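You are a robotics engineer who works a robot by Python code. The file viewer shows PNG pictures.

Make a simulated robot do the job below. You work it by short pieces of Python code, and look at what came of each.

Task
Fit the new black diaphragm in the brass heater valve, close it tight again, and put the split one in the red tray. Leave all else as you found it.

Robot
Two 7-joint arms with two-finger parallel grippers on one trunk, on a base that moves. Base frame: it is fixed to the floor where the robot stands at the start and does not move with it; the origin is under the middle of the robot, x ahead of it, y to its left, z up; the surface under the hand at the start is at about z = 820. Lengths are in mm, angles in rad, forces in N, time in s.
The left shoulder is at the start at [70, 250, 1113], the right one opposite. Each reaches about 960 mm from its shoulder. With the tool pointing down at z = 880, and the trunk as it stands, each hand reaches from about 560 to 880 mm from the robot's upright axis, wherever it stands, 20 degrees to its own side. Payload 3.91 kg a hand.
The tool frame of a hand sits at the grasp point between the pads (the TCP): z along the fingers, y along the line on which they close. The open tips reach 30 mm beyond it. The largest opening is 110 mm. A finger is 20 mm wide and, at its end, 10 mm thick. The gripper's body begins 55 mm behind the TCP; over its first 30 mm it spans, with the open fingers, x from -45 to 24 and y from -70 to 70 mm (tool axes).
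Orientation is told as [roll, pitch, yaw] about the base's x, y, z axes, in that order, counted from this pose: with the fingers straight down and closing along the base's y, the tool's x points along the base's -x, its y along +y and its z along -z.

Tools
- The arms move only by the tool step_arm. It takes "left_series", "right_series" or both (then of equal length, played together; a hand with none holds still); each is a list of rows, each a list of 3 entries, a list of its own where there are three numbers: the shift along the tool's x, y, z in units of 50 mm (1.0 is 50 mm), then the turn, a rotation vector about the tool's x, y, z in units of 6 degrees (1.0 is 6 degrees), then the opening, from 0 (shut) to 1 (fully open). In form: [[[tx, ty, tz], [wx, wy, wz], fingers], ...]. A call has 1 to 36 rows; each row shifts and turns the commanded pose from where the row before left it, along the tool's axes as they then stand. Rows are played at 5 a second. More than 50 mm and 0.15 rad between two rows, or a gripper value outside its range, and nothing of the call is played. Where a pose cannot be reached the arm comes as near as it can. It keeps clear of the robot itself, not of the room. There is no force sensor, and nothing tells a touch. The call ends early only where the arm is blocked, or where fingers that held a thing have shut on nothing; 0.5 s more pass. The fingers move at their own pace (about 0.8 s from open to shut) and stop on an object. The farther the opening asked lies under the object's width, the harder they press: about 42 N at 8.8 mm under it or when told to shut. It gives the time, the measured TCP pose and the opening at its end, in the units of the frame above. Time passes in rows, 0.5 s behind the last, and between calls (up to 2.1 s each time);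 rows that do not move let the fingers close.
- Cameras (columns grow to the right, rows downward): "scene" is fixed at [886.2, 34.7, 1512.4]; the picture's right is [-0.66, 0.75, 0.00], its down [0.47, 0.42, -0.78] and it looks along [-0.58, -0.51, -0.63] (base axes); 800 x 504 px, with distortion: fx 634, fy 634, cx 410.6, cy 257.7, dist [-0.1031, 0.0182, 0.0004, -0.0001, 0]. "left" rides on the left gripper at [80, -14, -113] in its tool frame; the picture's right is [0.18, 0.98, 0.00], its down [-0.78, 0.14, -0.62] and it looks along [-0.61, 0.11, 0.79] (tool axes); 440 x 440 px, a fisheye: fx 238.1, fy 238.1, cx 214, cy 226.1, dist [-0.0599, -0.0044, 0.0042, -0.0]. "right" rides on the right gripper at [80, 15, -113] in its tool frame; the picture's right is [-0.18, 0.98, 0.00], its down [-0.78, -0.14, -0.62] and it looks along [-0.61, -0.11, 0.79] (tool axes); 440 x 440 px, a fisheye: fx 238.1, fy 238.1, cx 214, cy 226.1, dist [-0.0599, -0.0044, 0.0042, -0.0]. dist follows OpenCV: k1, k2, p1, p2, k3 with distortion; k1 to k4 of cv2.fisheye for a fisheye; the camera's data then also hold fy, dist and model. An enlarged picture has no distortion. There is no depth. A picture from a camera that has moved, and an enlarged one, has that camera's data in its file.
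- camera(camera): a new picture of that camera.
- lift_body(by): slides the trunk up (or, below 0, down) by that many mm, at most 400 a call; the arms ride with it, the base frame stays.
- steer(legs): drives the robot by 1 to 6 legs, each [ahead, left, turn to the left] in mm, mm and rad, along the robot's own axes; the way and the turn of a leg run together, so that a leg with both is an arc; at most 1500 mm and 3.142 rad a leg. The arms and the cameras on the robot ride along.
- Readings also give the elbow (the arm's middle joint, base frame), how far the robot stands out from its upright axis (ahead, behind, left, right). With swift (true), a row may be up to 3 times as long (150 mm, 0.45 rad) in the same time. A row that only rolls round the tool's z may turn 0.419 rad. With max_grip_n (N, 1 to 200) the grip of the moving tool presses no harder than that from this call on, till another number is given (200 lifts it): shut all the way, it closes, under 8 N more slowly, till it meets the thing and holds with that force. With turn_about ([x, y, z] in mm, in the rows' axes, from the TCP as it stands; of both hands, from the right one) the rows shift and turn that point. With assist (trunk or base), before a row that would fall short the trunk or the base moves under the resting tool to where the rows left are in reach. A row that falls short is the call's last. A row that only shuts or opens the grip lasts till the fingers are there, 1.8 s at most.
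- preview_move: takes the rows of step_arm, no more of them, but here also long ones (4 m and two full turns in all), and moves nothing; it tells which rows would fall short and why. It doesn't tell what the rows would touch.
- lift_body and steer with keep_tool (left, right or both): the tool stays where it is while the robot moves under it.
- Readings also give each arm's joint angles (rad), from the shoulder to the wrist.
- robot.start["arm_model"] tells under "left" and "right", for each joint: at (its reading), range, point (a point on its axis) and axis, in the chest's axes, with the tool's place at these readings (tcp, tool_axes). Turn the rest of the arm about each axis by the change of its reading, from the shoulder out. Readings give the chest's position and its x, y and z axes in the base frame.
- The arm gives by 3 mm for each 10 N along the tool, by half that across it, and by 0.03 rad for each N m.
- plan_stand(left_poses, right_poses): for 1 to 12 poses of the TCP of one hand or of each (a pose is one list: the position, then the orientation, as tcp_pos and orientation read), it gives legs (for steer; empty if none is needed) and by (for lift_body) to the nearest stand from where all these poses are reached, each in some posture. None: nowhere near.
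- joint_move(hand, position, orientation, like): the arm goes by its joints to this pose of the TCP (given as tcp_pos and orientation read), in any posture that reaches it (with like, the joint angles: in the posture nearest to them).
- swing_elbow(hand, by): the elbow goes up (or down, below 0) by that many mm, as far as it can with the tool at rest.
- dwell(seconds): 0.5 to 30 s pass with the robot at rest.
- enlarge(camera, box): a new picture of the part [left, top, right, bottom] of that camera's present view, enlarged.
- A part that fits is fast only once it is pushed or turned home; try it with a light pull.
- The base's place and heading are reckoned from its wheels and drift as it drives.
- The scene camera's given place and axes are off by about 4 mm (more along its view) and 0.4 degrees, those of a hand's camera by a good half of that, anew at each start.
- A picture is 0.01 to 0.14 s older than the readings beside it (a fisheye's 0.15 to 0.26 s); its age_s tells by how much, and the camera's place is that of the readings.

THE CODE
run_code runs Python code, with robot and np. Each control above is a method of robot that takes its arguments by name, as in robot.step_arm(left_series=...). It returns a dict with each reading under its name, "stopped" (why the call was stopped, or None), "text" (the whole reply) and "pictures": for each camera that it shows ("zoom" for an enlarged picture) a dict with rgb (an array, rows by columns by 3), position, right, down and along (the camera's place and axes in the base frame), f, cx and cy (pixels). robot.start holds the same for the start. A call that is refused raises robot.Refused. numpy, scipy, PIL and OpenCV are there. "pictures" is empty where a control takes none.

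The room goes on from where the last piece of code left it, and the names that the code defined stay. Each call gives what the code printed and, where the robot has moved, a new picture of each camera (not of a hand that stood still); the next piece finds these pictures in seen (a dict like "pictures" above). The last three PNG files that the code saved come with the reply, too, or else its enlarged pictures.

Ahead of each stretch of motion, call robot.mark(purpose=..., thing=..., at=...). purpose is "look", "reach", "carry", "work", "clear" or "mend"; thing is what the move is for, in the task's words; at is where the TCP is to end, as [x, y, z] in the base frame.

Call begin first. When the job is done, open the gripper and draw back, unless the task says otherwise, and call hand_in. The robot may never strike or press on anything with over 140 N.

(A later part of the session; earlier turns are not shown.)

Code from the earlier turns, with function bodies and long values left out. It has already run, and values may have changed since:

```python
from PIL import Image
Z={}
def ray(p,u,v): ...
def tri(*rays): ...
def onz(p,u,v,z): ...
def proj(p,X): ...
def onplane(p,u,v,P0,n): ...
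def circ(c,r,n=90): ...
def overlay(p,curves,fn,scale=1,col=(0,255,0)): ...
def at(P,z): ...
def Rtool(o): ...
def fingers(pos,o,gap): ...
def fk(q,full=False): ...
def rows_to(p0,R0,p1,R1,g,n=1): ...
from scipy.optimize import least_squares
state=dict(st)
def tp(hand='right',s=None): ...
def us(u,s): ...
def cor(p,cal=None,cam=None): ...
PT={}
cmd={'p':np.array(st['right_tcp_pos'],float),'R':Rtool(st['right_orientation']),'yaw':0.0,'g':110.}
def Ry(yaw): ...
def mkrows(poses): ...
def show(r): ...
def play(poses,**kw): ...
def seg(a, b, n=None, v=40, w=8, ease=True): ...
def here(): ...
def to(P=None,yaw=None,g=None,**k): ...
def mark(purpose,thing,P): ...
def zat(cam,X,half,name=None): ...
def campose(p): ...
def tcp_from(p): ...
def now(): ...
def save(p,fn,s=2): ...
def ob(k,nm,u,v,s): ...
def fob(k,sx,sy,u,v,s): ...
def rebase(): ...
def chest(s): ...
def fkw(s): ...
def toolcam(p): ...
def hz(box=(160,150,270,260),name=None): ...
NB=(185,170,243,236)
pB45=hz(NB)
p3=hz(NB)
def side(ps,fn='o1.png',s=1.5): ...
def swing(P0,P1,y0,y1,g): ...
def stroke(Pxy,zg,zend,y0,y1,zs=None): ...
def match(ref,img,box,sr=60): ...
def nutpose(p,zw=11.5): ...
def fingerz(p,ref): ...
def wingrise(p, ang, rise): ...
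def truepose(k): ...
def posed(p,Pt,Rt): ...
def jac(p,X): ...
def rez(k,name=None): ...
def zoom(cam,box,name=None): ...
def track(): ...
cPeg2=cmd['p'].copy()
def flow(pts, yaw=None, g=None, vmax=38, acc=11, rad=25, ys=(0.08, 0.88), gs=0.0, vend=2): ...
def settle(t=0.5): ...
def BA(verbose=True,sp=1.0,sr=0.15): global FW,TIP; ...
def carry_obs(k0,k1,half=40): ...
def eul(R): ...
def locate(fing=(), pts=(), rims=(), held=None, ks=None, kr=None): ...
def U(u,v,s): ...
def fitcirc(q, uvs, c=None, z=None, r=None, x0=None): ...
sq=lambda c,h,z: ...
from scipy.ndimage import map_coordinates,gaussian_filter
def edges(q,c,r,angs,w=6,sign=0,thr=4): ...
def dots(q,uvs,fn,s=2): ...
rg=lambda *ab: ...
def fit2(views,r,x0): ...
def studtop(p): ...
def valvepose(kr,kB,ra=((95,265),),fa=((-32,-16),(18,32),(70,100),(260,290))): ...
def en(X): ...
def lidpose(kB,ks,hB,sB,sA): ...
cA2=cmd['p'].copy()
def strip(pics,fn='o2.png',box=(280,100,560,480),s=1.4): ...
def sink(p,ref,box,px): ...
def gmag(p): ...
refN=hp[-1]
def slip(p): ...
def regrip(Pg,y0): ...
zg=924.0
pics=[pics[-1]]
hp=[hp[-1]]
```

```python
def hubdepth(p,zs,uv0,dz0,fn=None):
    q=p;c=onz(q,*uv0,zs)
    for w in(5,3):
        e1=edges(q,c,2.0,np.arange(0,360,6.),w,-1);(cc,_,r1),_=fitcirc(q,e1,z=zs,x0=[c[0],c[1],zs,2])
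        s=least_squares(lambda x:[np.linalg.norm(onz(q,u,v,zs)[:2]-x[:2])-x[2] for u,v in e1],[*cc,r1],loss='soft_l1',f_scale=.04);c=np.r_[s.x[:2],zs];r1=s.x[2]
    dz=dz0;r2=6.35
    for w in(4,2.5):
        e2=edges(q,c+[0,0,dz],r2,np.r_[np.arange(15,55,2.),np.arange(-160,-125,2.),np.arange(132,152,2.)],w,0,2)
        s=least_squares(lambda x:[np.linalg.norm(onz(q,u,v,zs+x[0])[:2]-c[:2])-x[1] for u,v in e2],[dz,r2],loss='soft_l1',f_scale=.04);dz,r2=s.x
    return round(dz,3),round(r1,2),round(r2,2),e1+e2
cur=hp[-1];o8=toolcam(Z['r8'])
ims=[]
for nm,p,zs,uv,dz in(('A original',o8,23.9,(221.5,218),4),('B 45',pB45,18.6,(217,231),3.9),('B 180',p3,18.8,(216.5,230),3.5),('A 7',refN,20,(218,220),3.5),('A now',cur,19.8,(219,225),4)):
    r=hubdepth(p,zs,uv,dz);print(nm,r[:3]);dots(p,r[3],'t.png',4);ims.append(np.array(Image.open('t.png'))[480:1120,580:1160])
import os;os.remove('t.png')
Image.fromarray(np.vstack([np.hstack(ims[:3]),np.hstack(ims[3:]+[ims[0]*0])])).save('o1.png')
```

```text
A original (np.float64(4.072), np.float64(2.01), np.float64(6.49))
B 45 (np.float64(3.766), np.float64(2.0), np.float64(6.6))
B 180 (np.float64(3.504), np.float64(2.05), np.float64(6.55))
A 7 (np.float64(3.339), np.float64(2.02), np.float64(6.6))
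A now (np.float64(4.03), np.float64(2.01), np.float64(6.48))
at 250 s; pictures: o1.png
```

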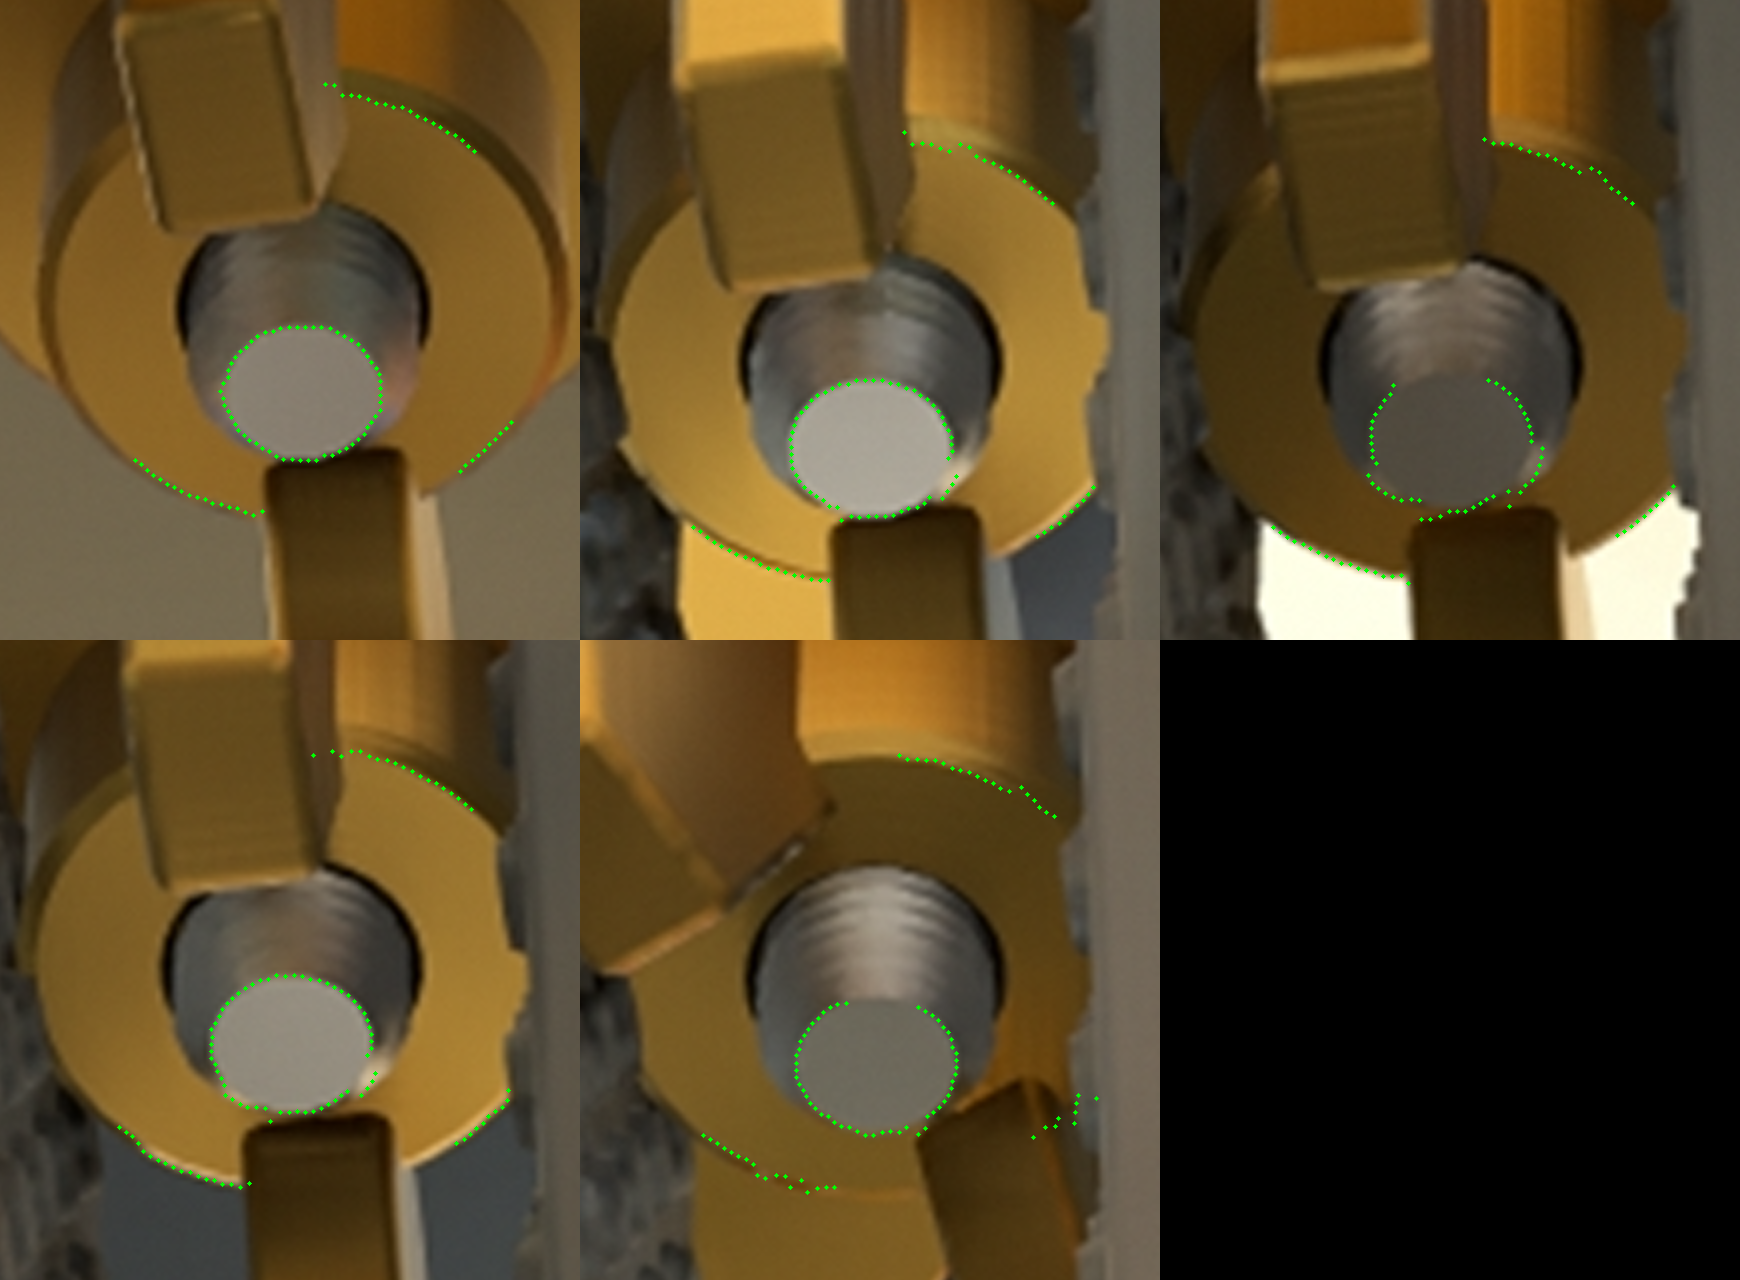

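```python
def holedepth(p,zs,uv0,dz0):
    q=p;c=onz(q,*uv0,zs)
    for w in(5,3,3):
        e1=edges(q,c,2.0,np.arange(0,360,6.),w,-1,8)
        s=least_squares(lambda x:[np.linalg.norm(onz(q,u,v,zs)[:2]-x[:2])-2.0 for u,v in e1],c[:2],loss='cauchy',f_scale=.03);c=np.r_[s.x[:2],zs]
    dz=dz0
    for w in(3,2):
        e2=edges(q,c+[0,0,dz],3.3,np.r_[np.arange(45,110,2.),np.arange(-90,-45,2.)],w,1,4)
        s=least_squares(lambda x:[np.linalg.norm(onz(q,u,v,zs+x[0])[:2]-c[:2]-[0,x[2]])-x[1] for u,v in e2],[dz,3.3,0],loss='soft_l1',f_scale=.03);dz=s.x[0]
    return np.round(s.x,3).tolist()
for nm,p,zs,uv,dz,add in(('A original',o8,23.9,(221.5,218),4,0),('A original (r7)',toolcam(Z['r7']),27,(224.5,197),4,0),('B original',toolcam(Z['r3']),21.5,U(511,542,2.5),4,0),('B 45',pB45,18.6,(217,231),3.9,44),('B 180',p3,18.8,(216.5,230),3.5,179),('A 7',refN,20,(218,220),3.5,208),('A -155',hp[0],19.8,(219,225),4,9),('A -160',hp[1],19.8,(219,225),4,4.5),('A now',cur,19.8,(219,225),4,0)):
    r=holedepth(p,zs,uv,dz);print(nm,r,'->',round(r[0]+add/360,3))
```

```text
A original [4.064, 3.348, -0.001] -> 4.064
A original (r7) [4.07, 3.324, 0.002] -> 4.07
B original [3.989, 3.351, -0.026] -> 3.989
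B 45 [3.945, 3.331, -0.018] -> 4.067
B 180 [3.597, 3.331, -0.02] -> 4.094
A 7 [3.514, 3.342, -0.007] -> 4.092
A -155 [4.155, 3.331, -0.021] -> 4.18
A -160 [4.166, 3.331, -0.03] -> 4.179
A now [4.244, 3.313, -0.046] -> 4.244
at 250 s; pictures: none, as the robot has not moved
```

```python
c0=cmd['p'].copy();pTightA=pics[-1]
mark('clear','far wing nut',c0)
play([(c0,-165,32)])
mark('reach','near wing nut (on its peg)',at(PT['peg2'],864))
c2=at(cPeg2+[-1.2,-.6,0],864.5)
w=flow([at(c0,1000),at(c2,930),c2],yaw=48,g=30,ys=(0.1,0.88),vend=1);print(len(w),robot.preview_move(right_series=mkrows(w)[0])['text'])
print([(round(a[0][2]),round(a[1])) for a in w])
```

```text
t 250.6 stop None tcp [ 625.  -552.6  924.5] err [-0.19 -1.24  1.1 ] rpy [   0.23    0.06 -165.01] yawerr -0.01 gap 32.2 q [-0.82, 2.393, 0.152, 1.347, 2.402, -1.012, 2.831]
34 every row is in reach
[(926, -165), (931, -165), (939, -165), (950, -160), (964, -152), (980, -144), (995, -136), (994, -128), (990, -120), (987, -112), (983, -104), (979, -96), (975, -88), (972, -80), (968, -72), (964, -64), (961, -56), (957, -48), (953, -40), (949, -32), (946, -24), (942, -16), (938, -8), (935, 0), (928, 8), (917, 17), (905, 25), (894, 33), (885, 41), (878, 48), (872, 48), (868, 48), (865, 48), (864, 48)]
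at 251 s; pictures: scene, right
```

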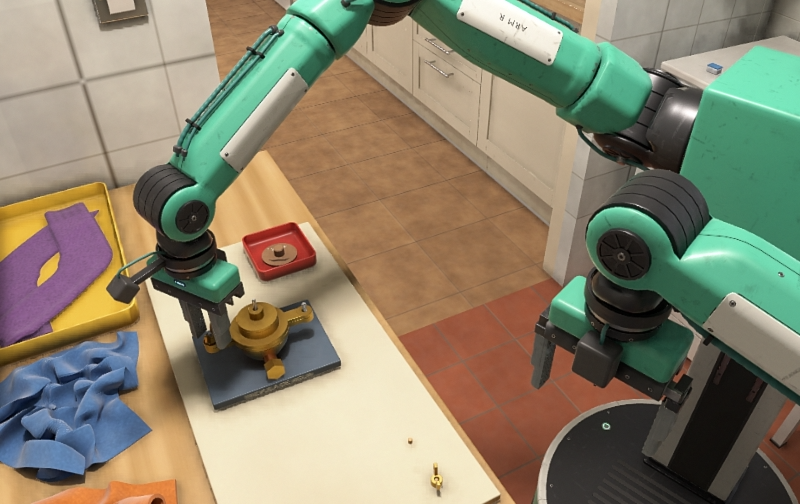

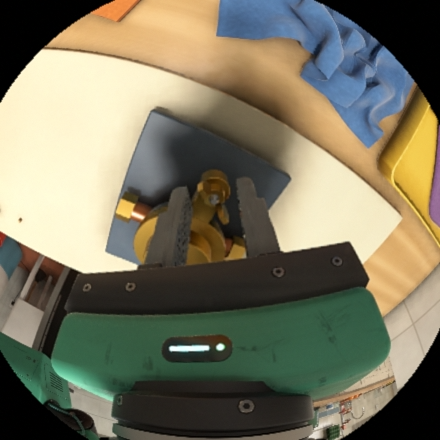

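```python
play(w);P,o=settle()
side([hz(NB,'r30'),Z['r27']]);save(rez('t_s','s30'),'o2.png',1.5);p=zoom('scene',[180,315,240,360],'sAend');strip([Z['sA'],pTightA,p],'o3.png',box=(240,80,560,440),s=1.6)
```

```text
t 257.6 stop None tcp [ 560.2 -214.   865.7] err [ 1.51 -1.41  1.2 ] rpy [-0.29 -0.06 48.13] yawerr 0.13 gap 29.2 q [-1.096, 2.524, 0.78, 1.869, 1.829, -1.005, 0.185]
t 258.1 stop None tcp [ 560.5 -212.9  865.8] err [ 1.81 -0.31  1.3 ] rpy [-0.11  0.06 48.01] yawerr 0.01 gap 29.2 q [-1.098, 2.525, 0.78, 1.871, 1.829, -1.005, 0.188]
now [ 560.49 -211.56  866.63] err [1.8  1.03 2.13] rpy [-0.07 -0.01 48.  ] gap 29.2
at 258 s; pictures: scene, right, o1.png, o2.png, o3.png
```

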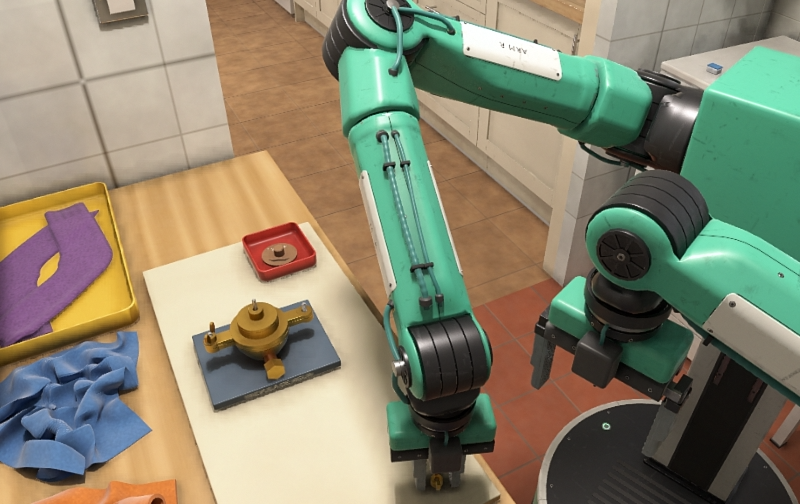

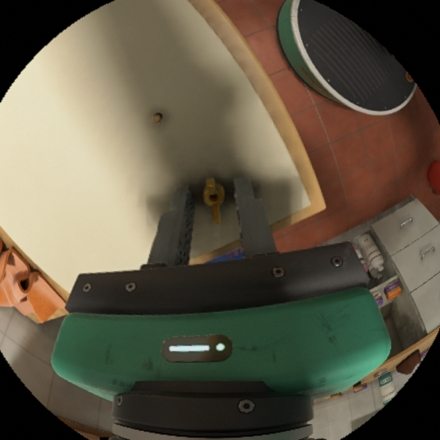

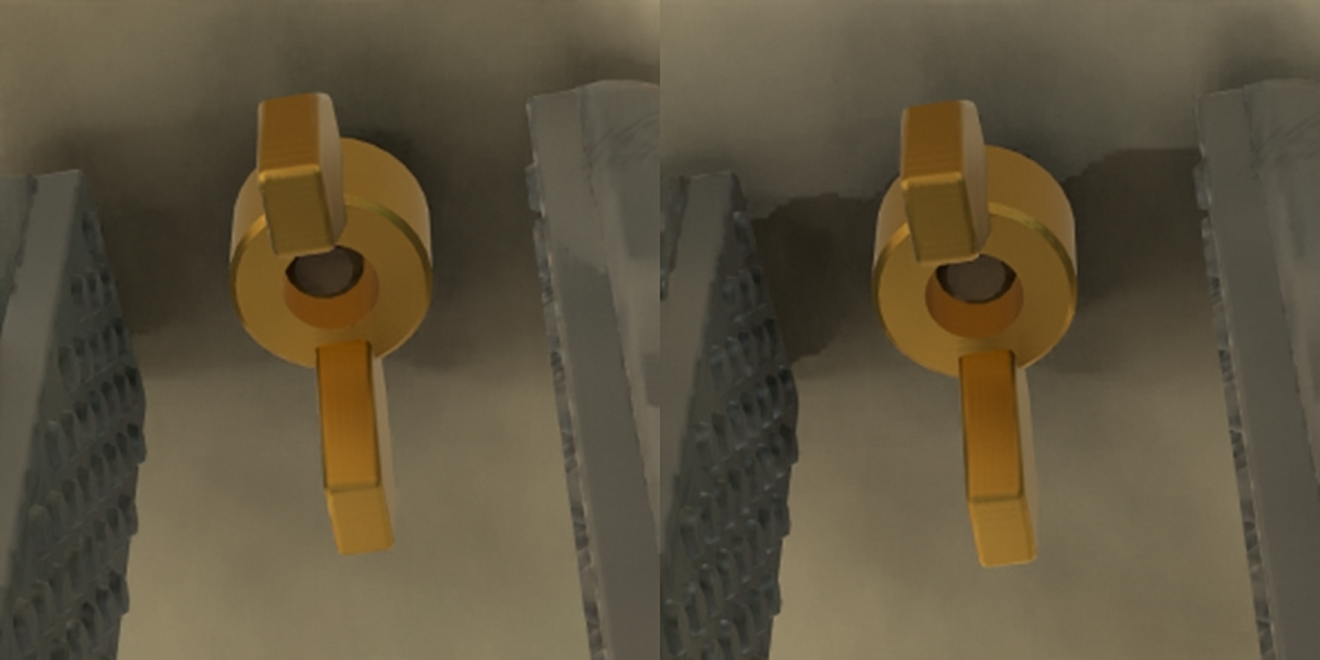

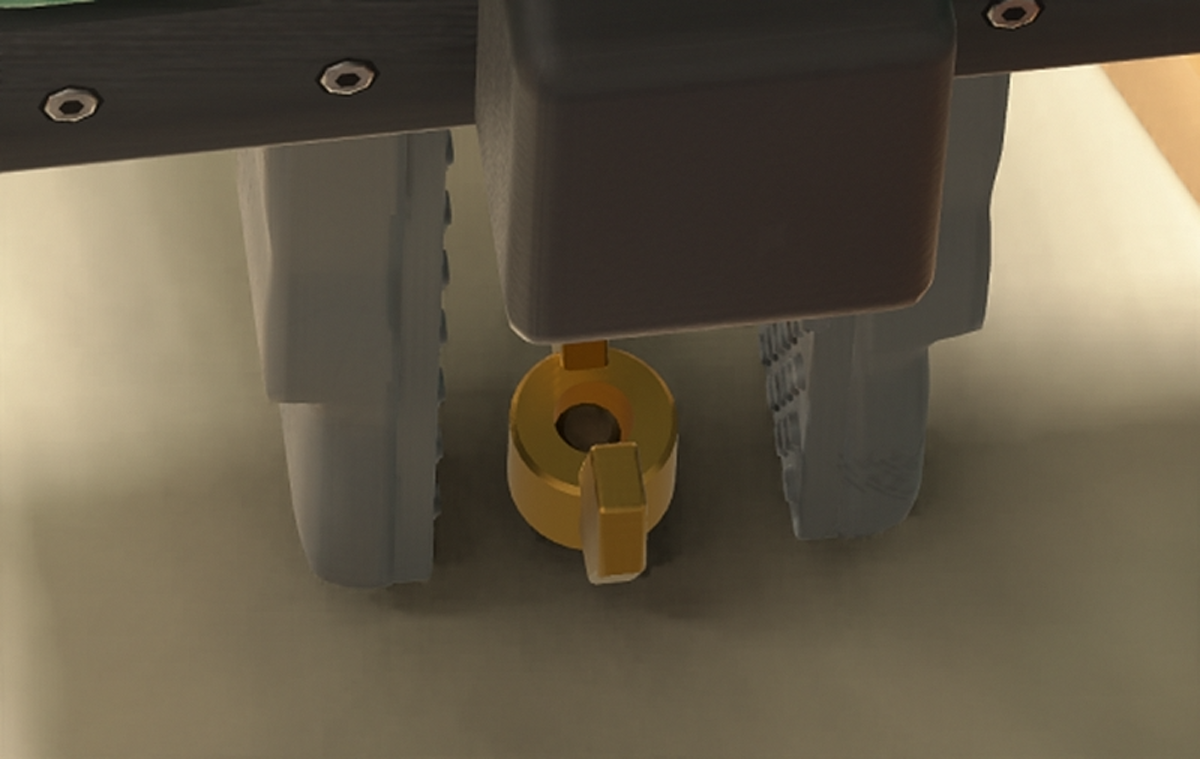

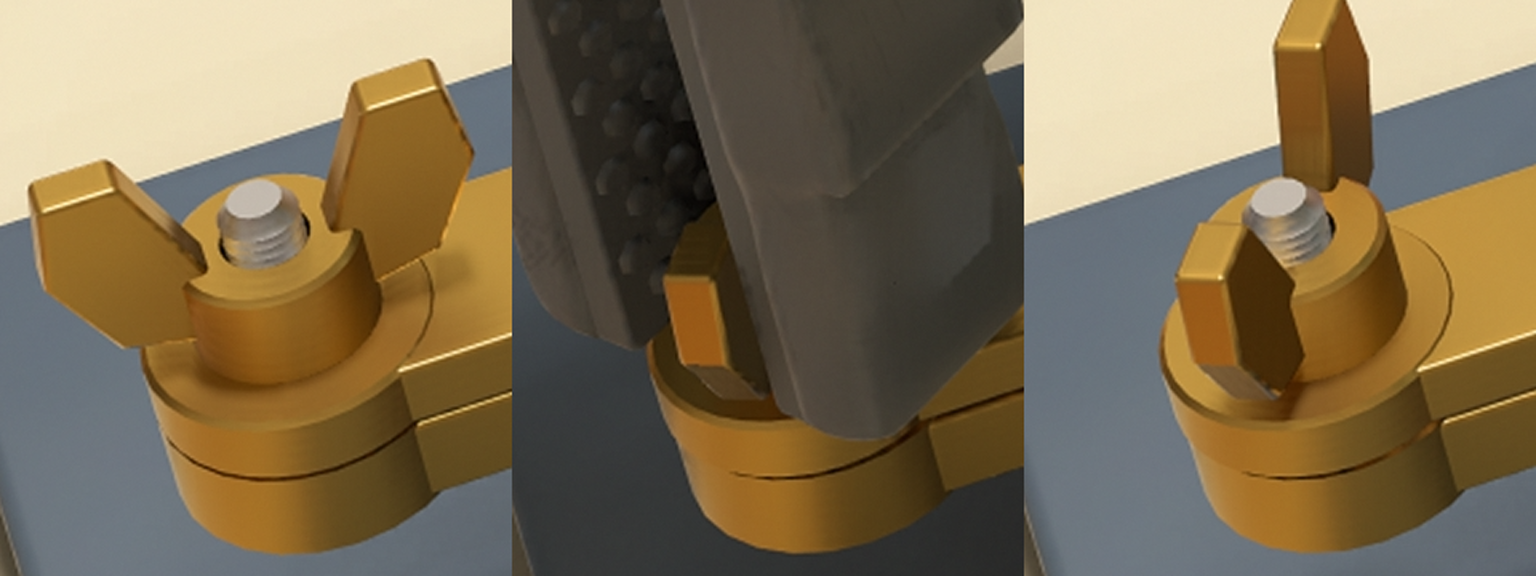

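```python
NH=onz(cor(Z['s30']),*U(593,416,1.5),840.8)
Pt,Rt,_=locate(fing=[(-1,-1,*U(432,581,1.5)),(-1,1,*U(798,541,1.5))],pts=[('r30',NH,*U(331,286,1.5))],ks='s30',kr='r30');print(Rt.T@(NH-Pt))
d=NH+[0,0,23]-Pt;print(d);assert np.linalg.norm(d)<4.5
c2=cmd['p']+0.85*d
play([(c2,48,30),(c2,48,30),(c2,48,0)]);now();hz(NB,'r31');rez('t_s','s31')
mark('carry','near wing nut (onto its stud)',at(PT['B'],930))
cB2=PT['B']+[-1.2,0,0]
play([(c2+[0,0,3],48,0)]+flow([at(c2,935),at(cB2,985),at(cB2,941.5)],yaw=100,rad=30,vend=1,ys=(0.15,0.85)));P,o=settle()
save(hz((178,150,250,228),'r32'),'o1.png',2.5);save(zat('scene',PT['B']+[0,0,3],24,'s32'),'o2.png',1.5);side([zat('right',PT['pin']-[0,0,8],28,'r32pin'),zat('right',PT['A'],20,'r32A')],'o3.png')
```

```text
hand [ 560.64 -213.39  866.14] [-0.05 -0.01 48.06] minus cmd [ 1.95 -0.8   1.64] cost 8.0 sd [0.14 0.14 0.21] held in tool []
[ 0.53  0.1  25.34]
[-0.41 -0.34 -2.34]
t 259.0 stop None tcp [ 560.  -213.6  863.5] err [ 1.65 -0.72  0.99] rpy [-0.06  0.06 48.13] yawerr 0.13 gap 12.9 q [-1.101, 2.524, 0.778, 1.869, 1.827, -1.002, 0.185]
now [ 560.38 -213.85  864.23] err [ 2.03 -0.97  1.72] rpy [-0.    0.05 47.93] gap 12.9
t 262.5 stop None tcp [ 504.1 -501.5  945.1] err [ 0.6  -0.44  3.6 ] rpy [-0.17  0.06 99.87] yawerr -0.13 gap 12.9 q [-0.764, 1.817, 0.695, 1.847, 1.712, -1.438, -1.311]
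t 263.0 stop None tcp [ 504.2 -501.2  945.4] err [ 0.7  -0.14  3.9 ] rpy [-0.17  0.17 99.87] yawerr -0.13 gap 12.9 q [-0.763, 1.817, 0.695, 1.847, 1.712, -1.438, -1.309]
now [ 504.64 -500.96  945.2 ] err [1.14 0.1  3.7 ] rpy [-0.14  0.1  99.68] gap 12.9
at 263 s; pictures: scene, right, o1.png, o2.png, o3.png
```

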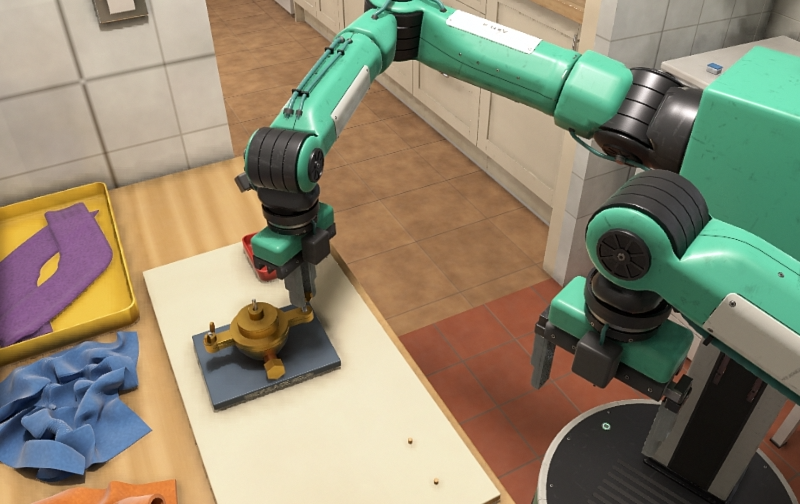

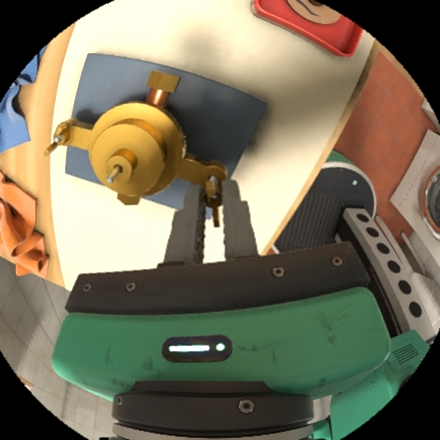

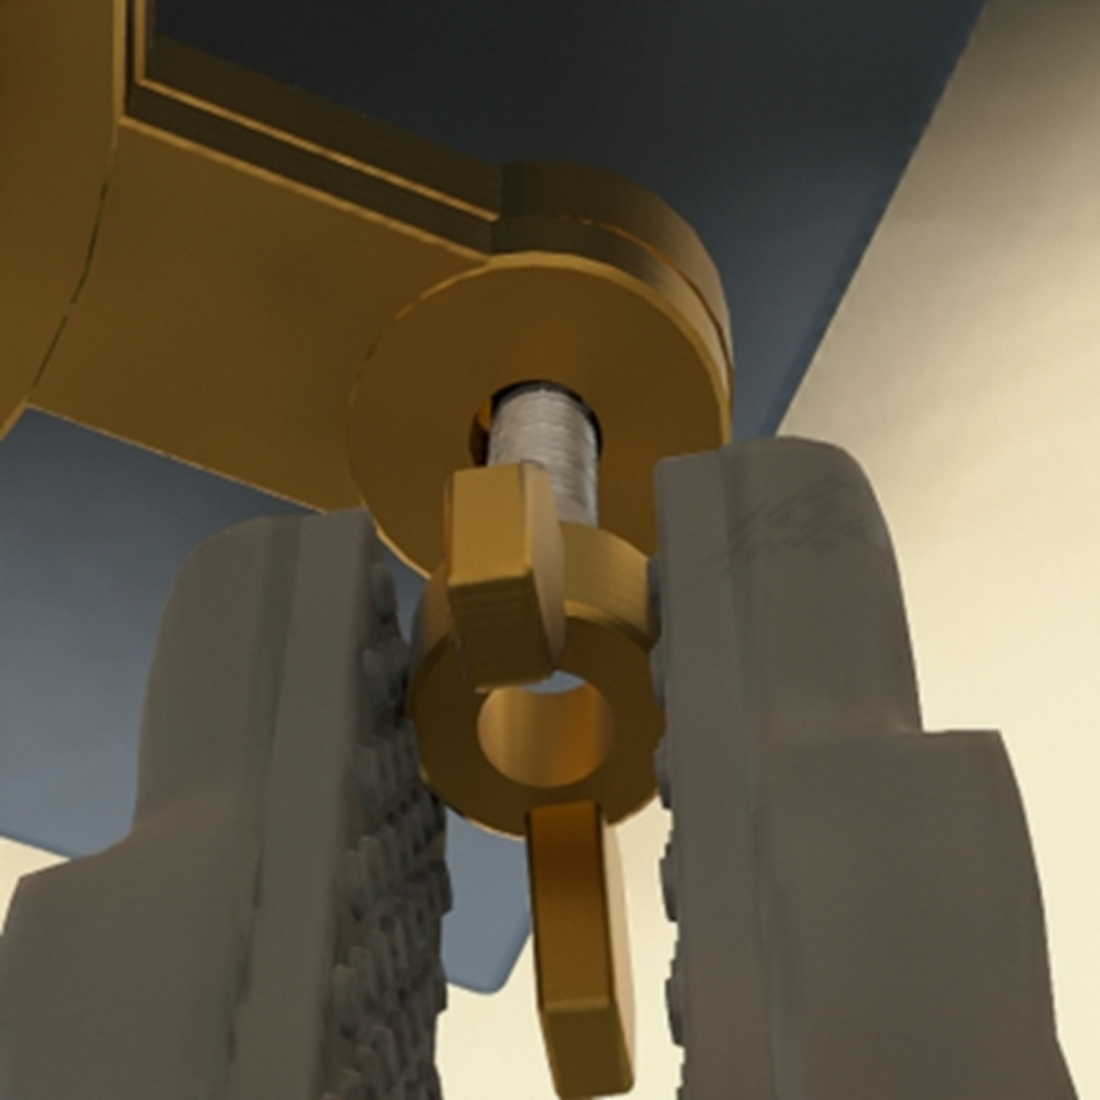

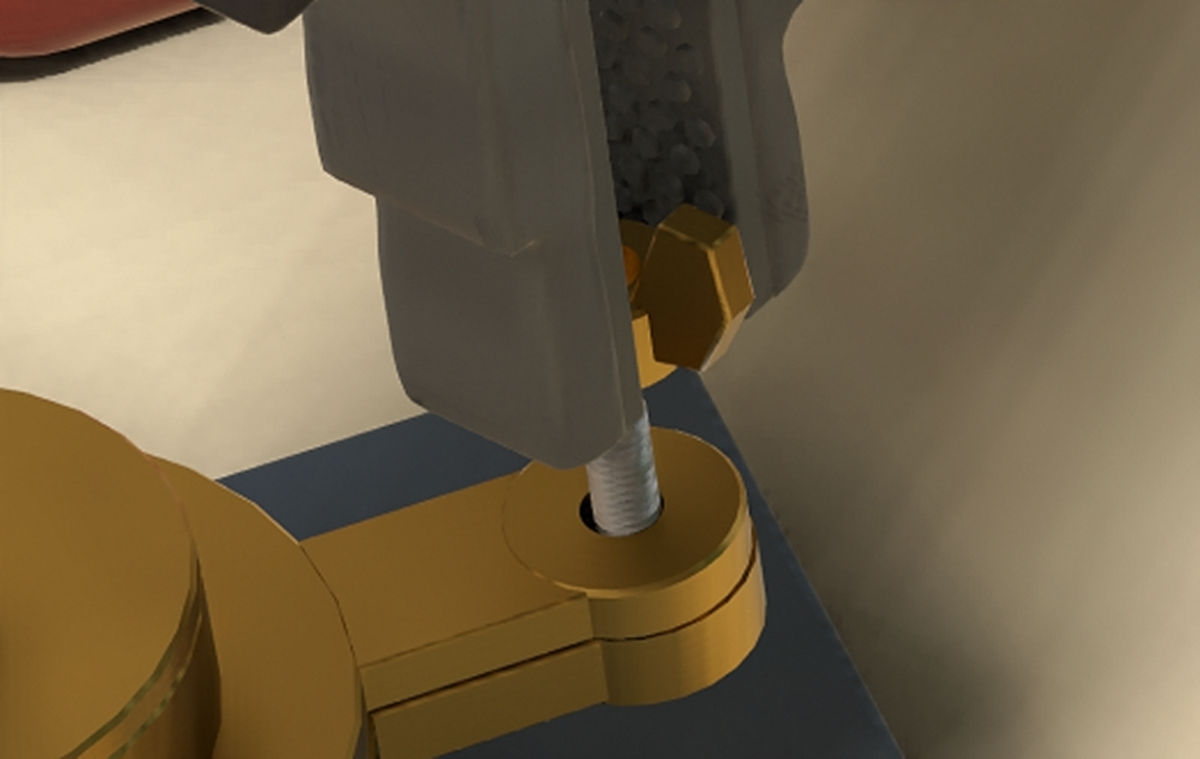

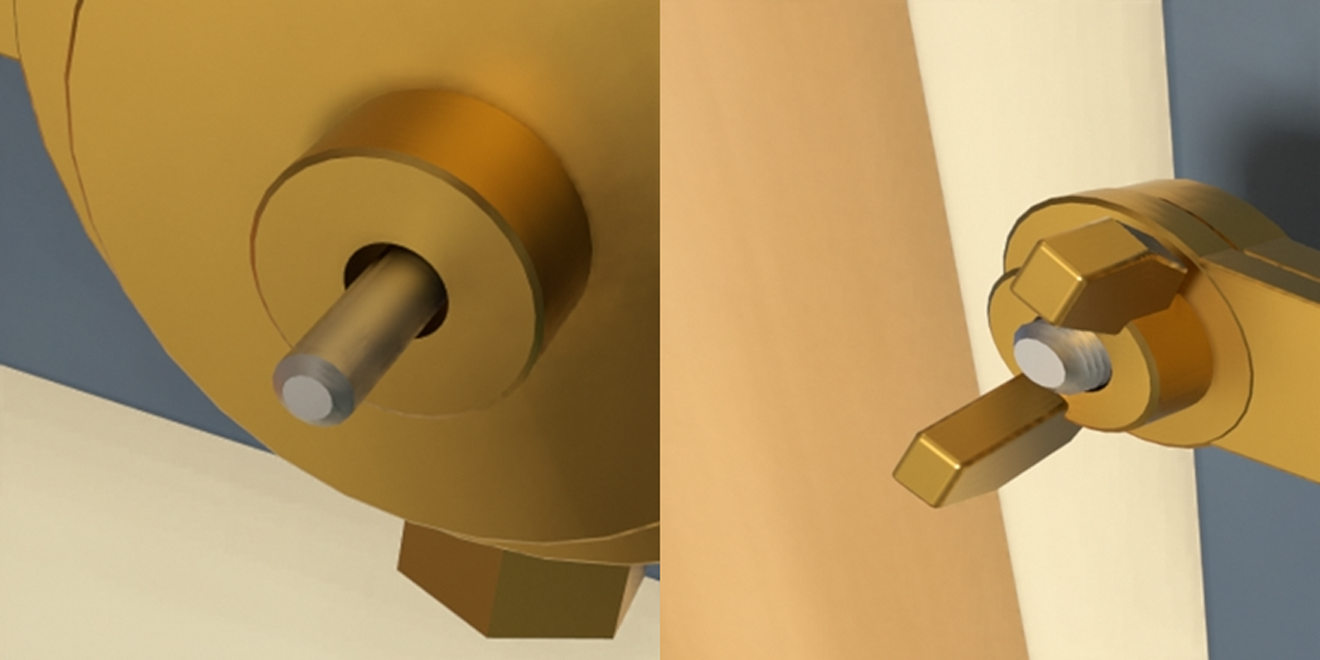

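```python
HB=onz(cor(Z['s32']),*U(622,512,1.5),893.1);print(en(HB-PT['B']))
Pt,Rt,_=locate(fing=[(-1,-1,*U(644,413,1.5))],pts=[('r32A',PT['A'],*U(380,363,1.5)),('r32',HB,*U(536,438,2.5))],ks='s32',kr='r32')
Xt=onz(toolcam(Z['r32']),*U(547,728,2.5),22.8);X=Pt+Rt@Xt;print(Xt,'nut-stud',X-PT['B'],en(X-PT['B']))
cs=[circ(X,3.3),circ(X-[0,0,9],6.9),circ(PT['B']-[0,0,1],2.9),circ(PT['B']-[0,0,13],2.9)]
overlay(cor(Z['s32']),cs,'o3.png',1.5)
d=PT['B']-X;assert np.linalg.norm(d[:2])<2 and 12<-d[2]<19
c0=cmd['p']+0.8*np.r_[d[:2],0];D=-d[2]+0.6
play([(c0-[0,0,D*f],100,0) for f in(.15,.3,.4,.5,.65,.8,.93,1)]);P,o=settle()
save(hz(NB,'r33'),'o1.png',2);ps=rez('s32','s33');overlay(cor(ps),[circ(PT['B'],6.7)],'o2.png',1.5)
```

```text
[  0.46   0.23 -13.01]
hand [ 504.42 -500.27  945.62] [-0.05 -0.02 99.64] minus cmd [0.92 0.79 4.12] cost 1.9 sd [0.18 0.18 0.21] held in tool []
[ 0.08  0.15 22.8 ] nut-stud [-0.4   0.7  16.71] [-0.64  0.49 16.71]
t 264.9 stop None tcp [ 505.5 -502.   928.5] err [ 1.68 -0.38  4.31] rpy [-0.17  0.17 99.87] yawerr -0.13 gap 12.9 q [-0.789, 1.822, 0.677, 1.843, 1.702, -1.398, -1.311]
t 265.4 stop None tcp [ 505.5 -502.   928.5] err [ 1.68 -0.38  4.31] rpy [-0.17  0.17 99.87] yawerr -0.13 gap 12.9 q [-0.789, 1.822, 0.677, 1.843, 1.702, -1.398, -1.311]
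now [ 503.73 -500.65  929.41] err [-0.09  0.97  5.22] rpy [-0.01  0.07 99.71] gap 12.9
at 265 s; pictures: scene, right, o3.png, o1.png, o2.png
```

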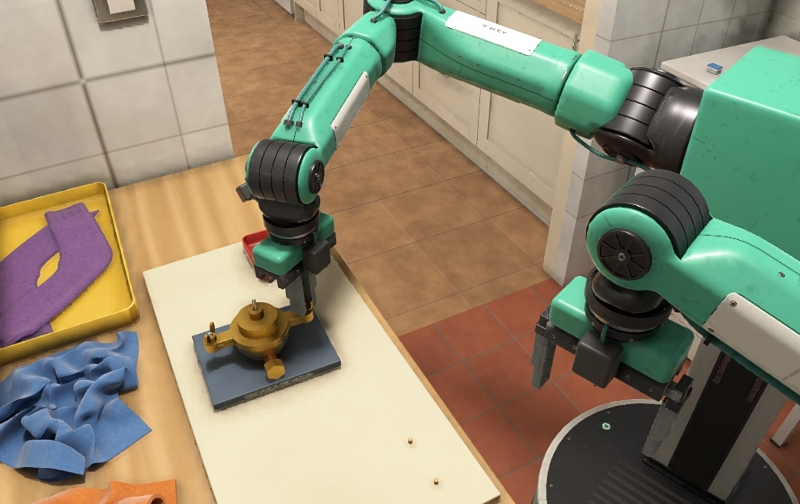

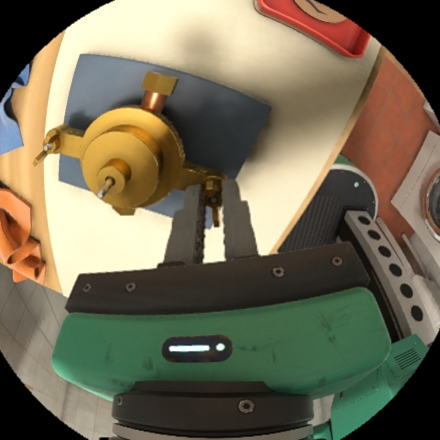

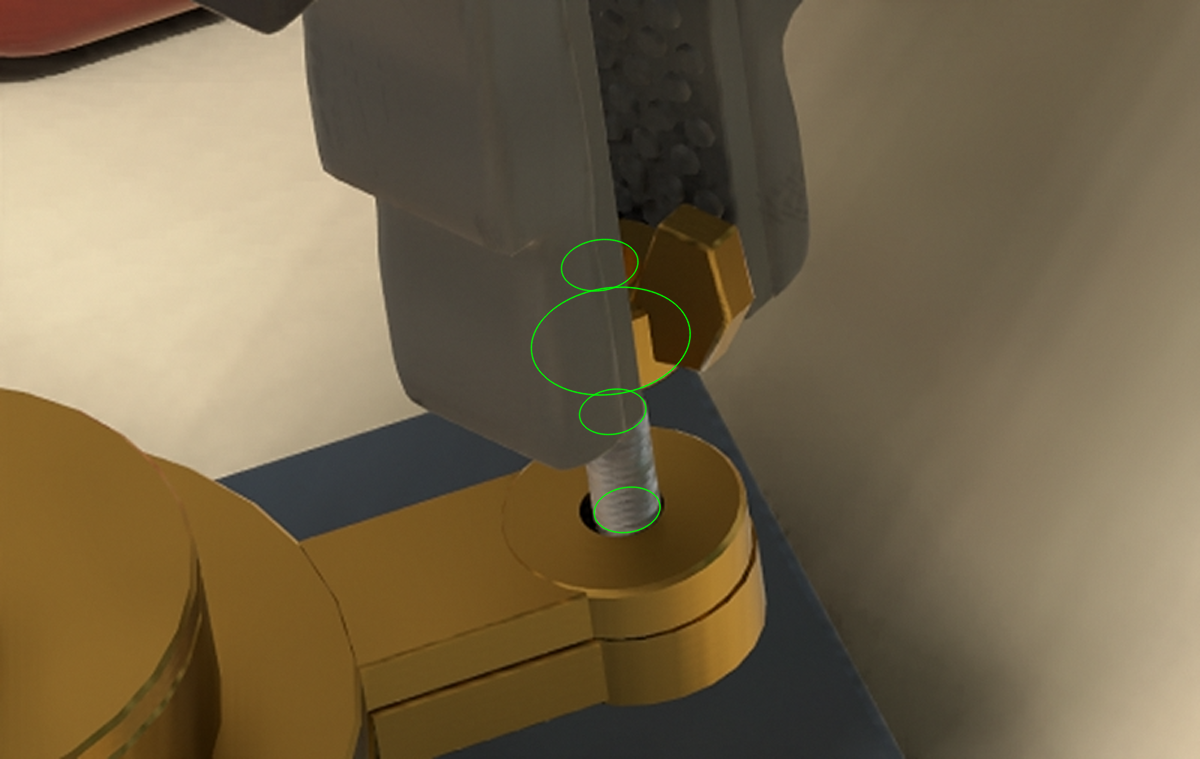

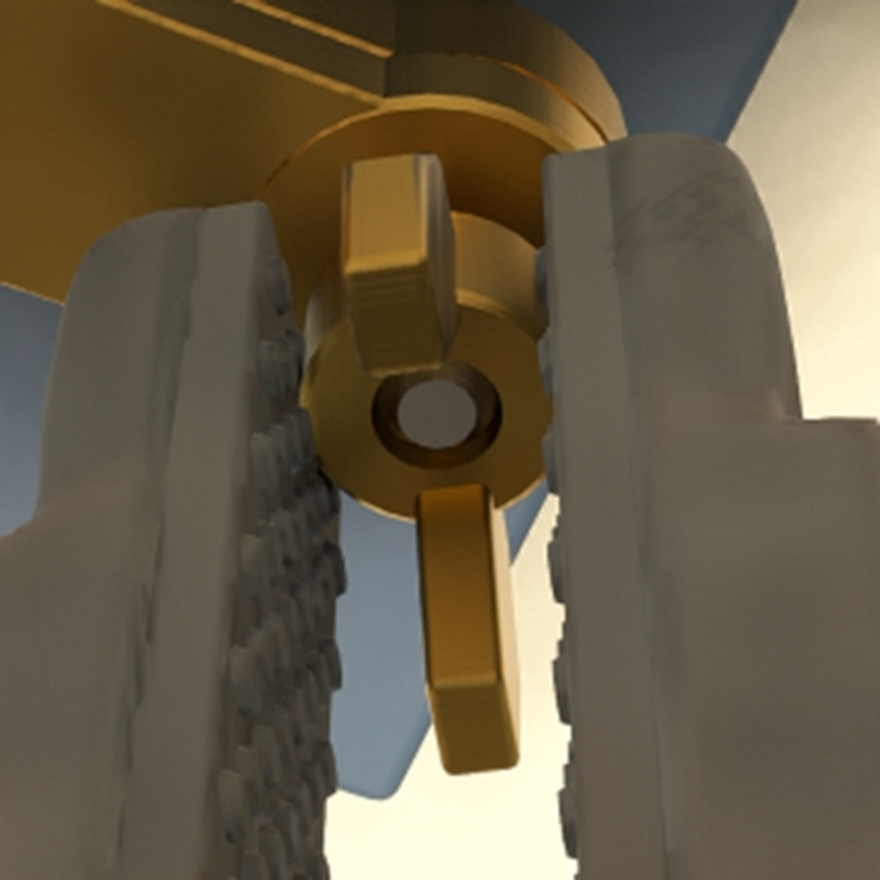

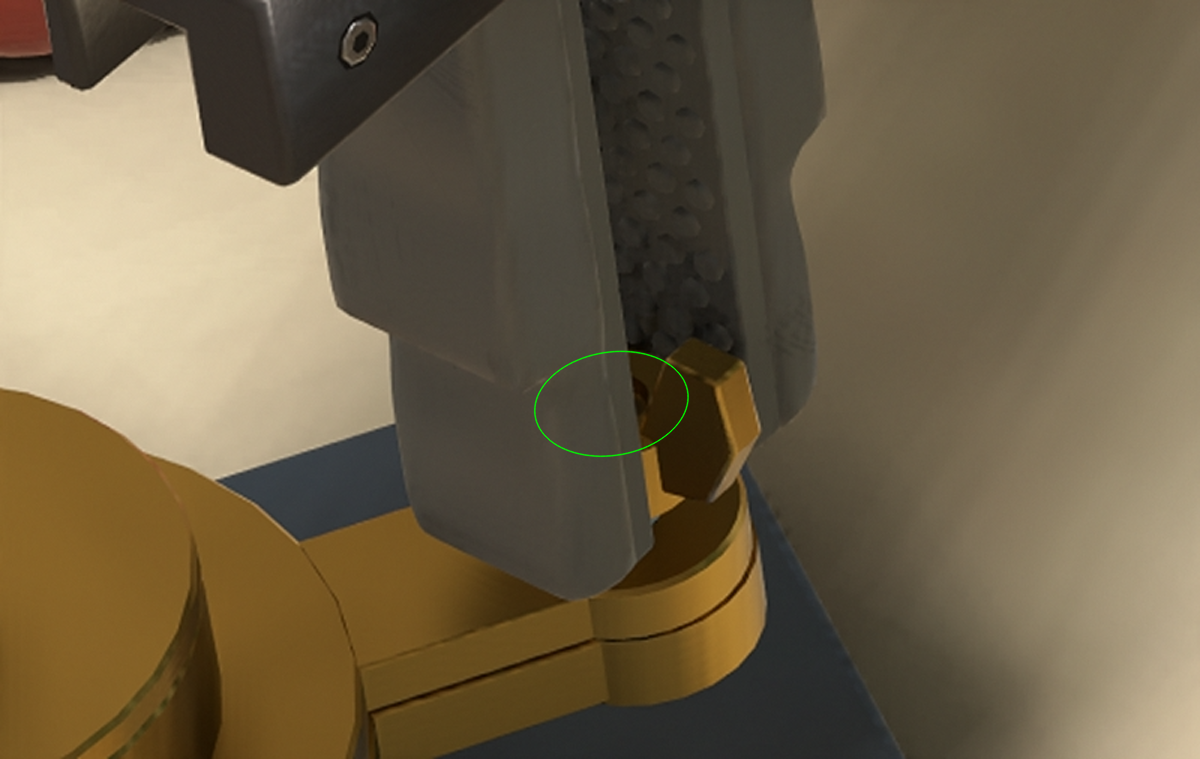

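```python
cB2=cmd['p'].copy()
mark('work','near wing nut (screw down)',at(PT['B'],925))
play(swing(cB2,cB2-[0,0,.3],100,-80,0));nB=1
hp=[Z['r33'],hz(NB)];pics=[Z['s33'],rez('s32')];now()
zg=925.6
play(stroke(cB2,zg,zg-.7,100,-80));nB=2
hp.append(hz(NB));pics.append(rez('s32'));now()
side(hp,s=1.2);strip(pics,box=(250,150,570,490))
```

```text
t 267.7 stop None tcp [ 504.  -501.6  927.1] err [0.18 0.02 3.21] rpy [  0.    -0.23 -79.93] yawerr 0.07 gap 12.9 q [-0.742, 1.841, 0.613, 1.843, 1.717, -1.375, 1.826]
now [ 503.67 -501.47  929.12] err [-0.15  0.15  5.23] rpy [  0.15  -0.33 -80.04] gap 12.9
t 273.3 stop None tcp [ 504.2 -502.9  926.7] err [ 0.38 -1.28  1.8 ] rpy [ -0.06  -0.17 -80.16] yawerr -0.16 gap 12.9 q [-0.74, 1.843, 0.607, 1.841, 1.721, -1.374, 1.827]
now [ 505.67 -501.51  927.14] err [1.85 0.11 2.24] rpy [ -0.03  -0.16 -80.32] gap 12.9
at 273 s; pictures: scene, right, o1.png, o2.png
```

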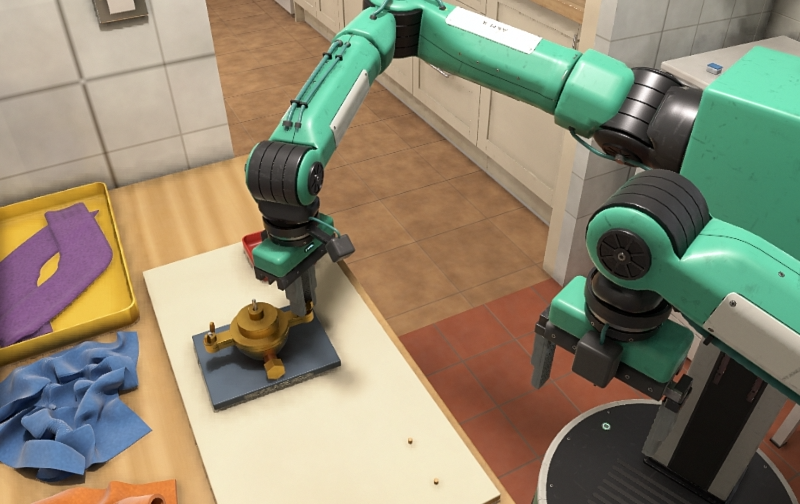

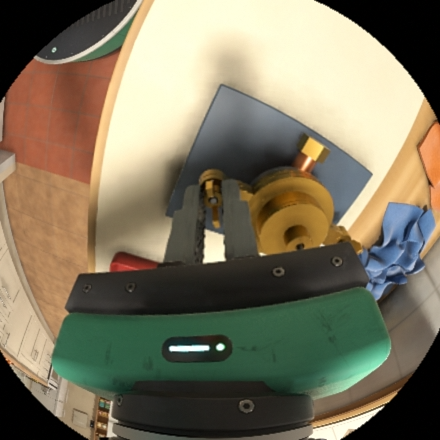

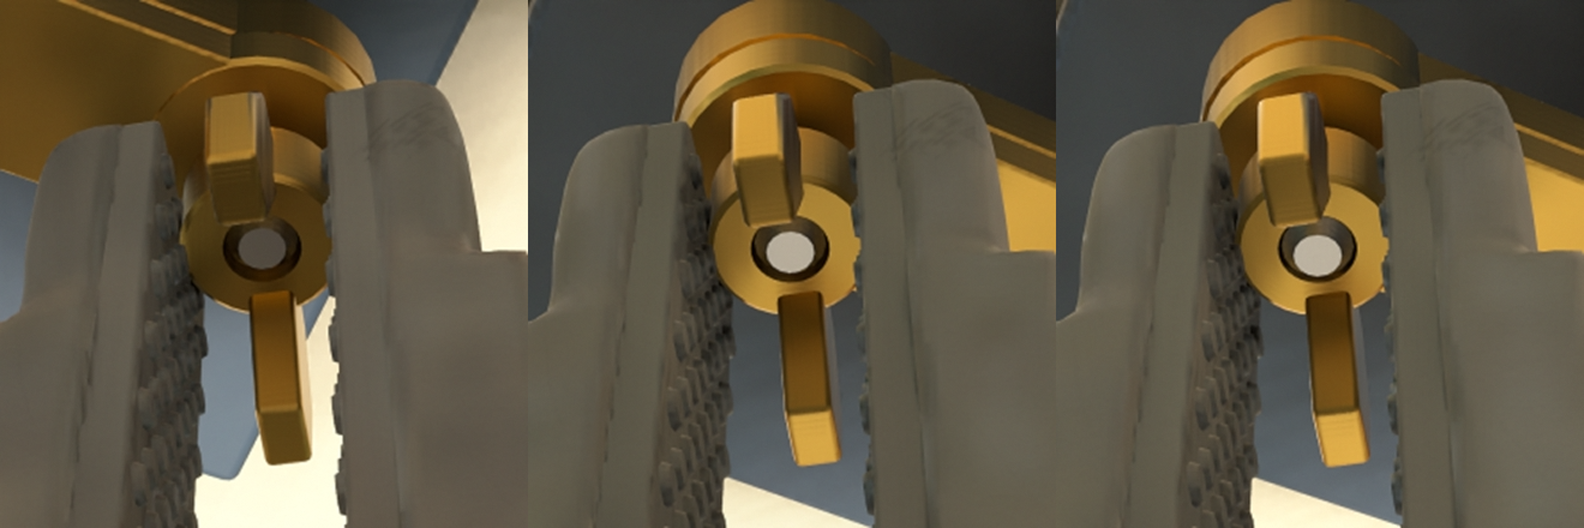

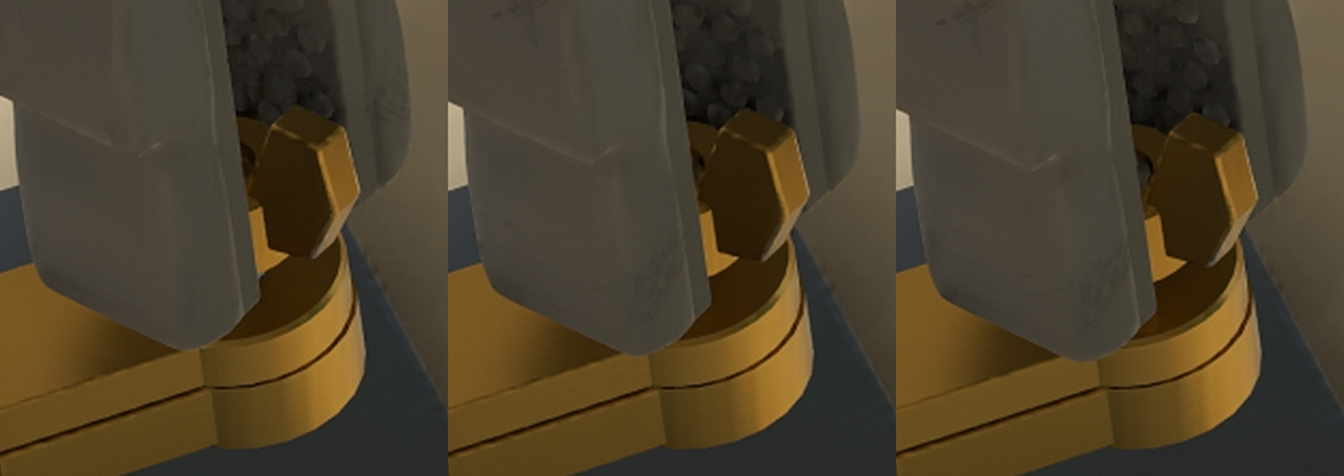

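```python
hp=[];pics=[]
for i in range(6):
    zg=925.6-0.42*(nB-1)
    play(stroke(cB2,zg,zg-.6,100.2,-80));nB+=1
    hp.append(hz(NB));pics.append(rez('s32'))
side(hp,s=.7);strip(pics,box=(300,170,550,490),s=1.2)
```

```text
t 279.4 stop None tcp [ 503.5 -502.3  926.2] err [-0.32 -0.68  1.62] rpy [ -0.06  -0.17 -80.27] yawerr -0.27 gap 12.9 q [-0.735, 1.847, 0.599, 1.843, 1.721, -1.368, 1.831]
t 285.0 stop None tcp [ 503.6 -502.6  926. ] err [-0.22 -0.98  1.84] rpy [ -0.06  -0.4  -80.27] yawerr -0.27 gap 12.9 q [-0.752, 1.841, 0.618, 1.845, 1.712, -1.374, 1.836]
t 290.7 stop None tcp [ 505.1 -503.   925. ] err [ 1.28 -1.38  1.26] rpy [  0.    -0.17 -80.16] yawerr -0.16 gap 12.9 q [-0.749, 1.841, 0.611, 1.843, 1.716, -1.368, 1.829]
t 296.2 stop None tcp [ 505.1 -502.7  924.6] err [ 1.28 -1.08  1.28] rpy [  0.    -0.11 -80.04] yawerr -0.04 gap 12.9 q [-0.745, 1.841, 0.609, 1.845, 1.717, -1.37, 1.827]
t 301.6 stop None tcp [ 505.3 -502.5  923.8] err [ 1.48 -0.88  0.9 ] rpy [  0.    -0.06 -80.04] yawerr -0.04 gap 12.9 q [-0.75, 1.841, 0.609, 1.843, 1.717, -1.365, 1.826]
t 307.1 stop None tcp [ 505.6 -503.3  923.1] err [ 1.78 -1.68  0.62] rpy [ -0.11  -0.34 -80.16] yawerr -0.16 gap 12.9 q [-0.742, 1.847, 0.597, 1.845, 1.716, -1.361, 1.831]
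at 307 s; pictures: scene, right, o1.png, o2.png
```

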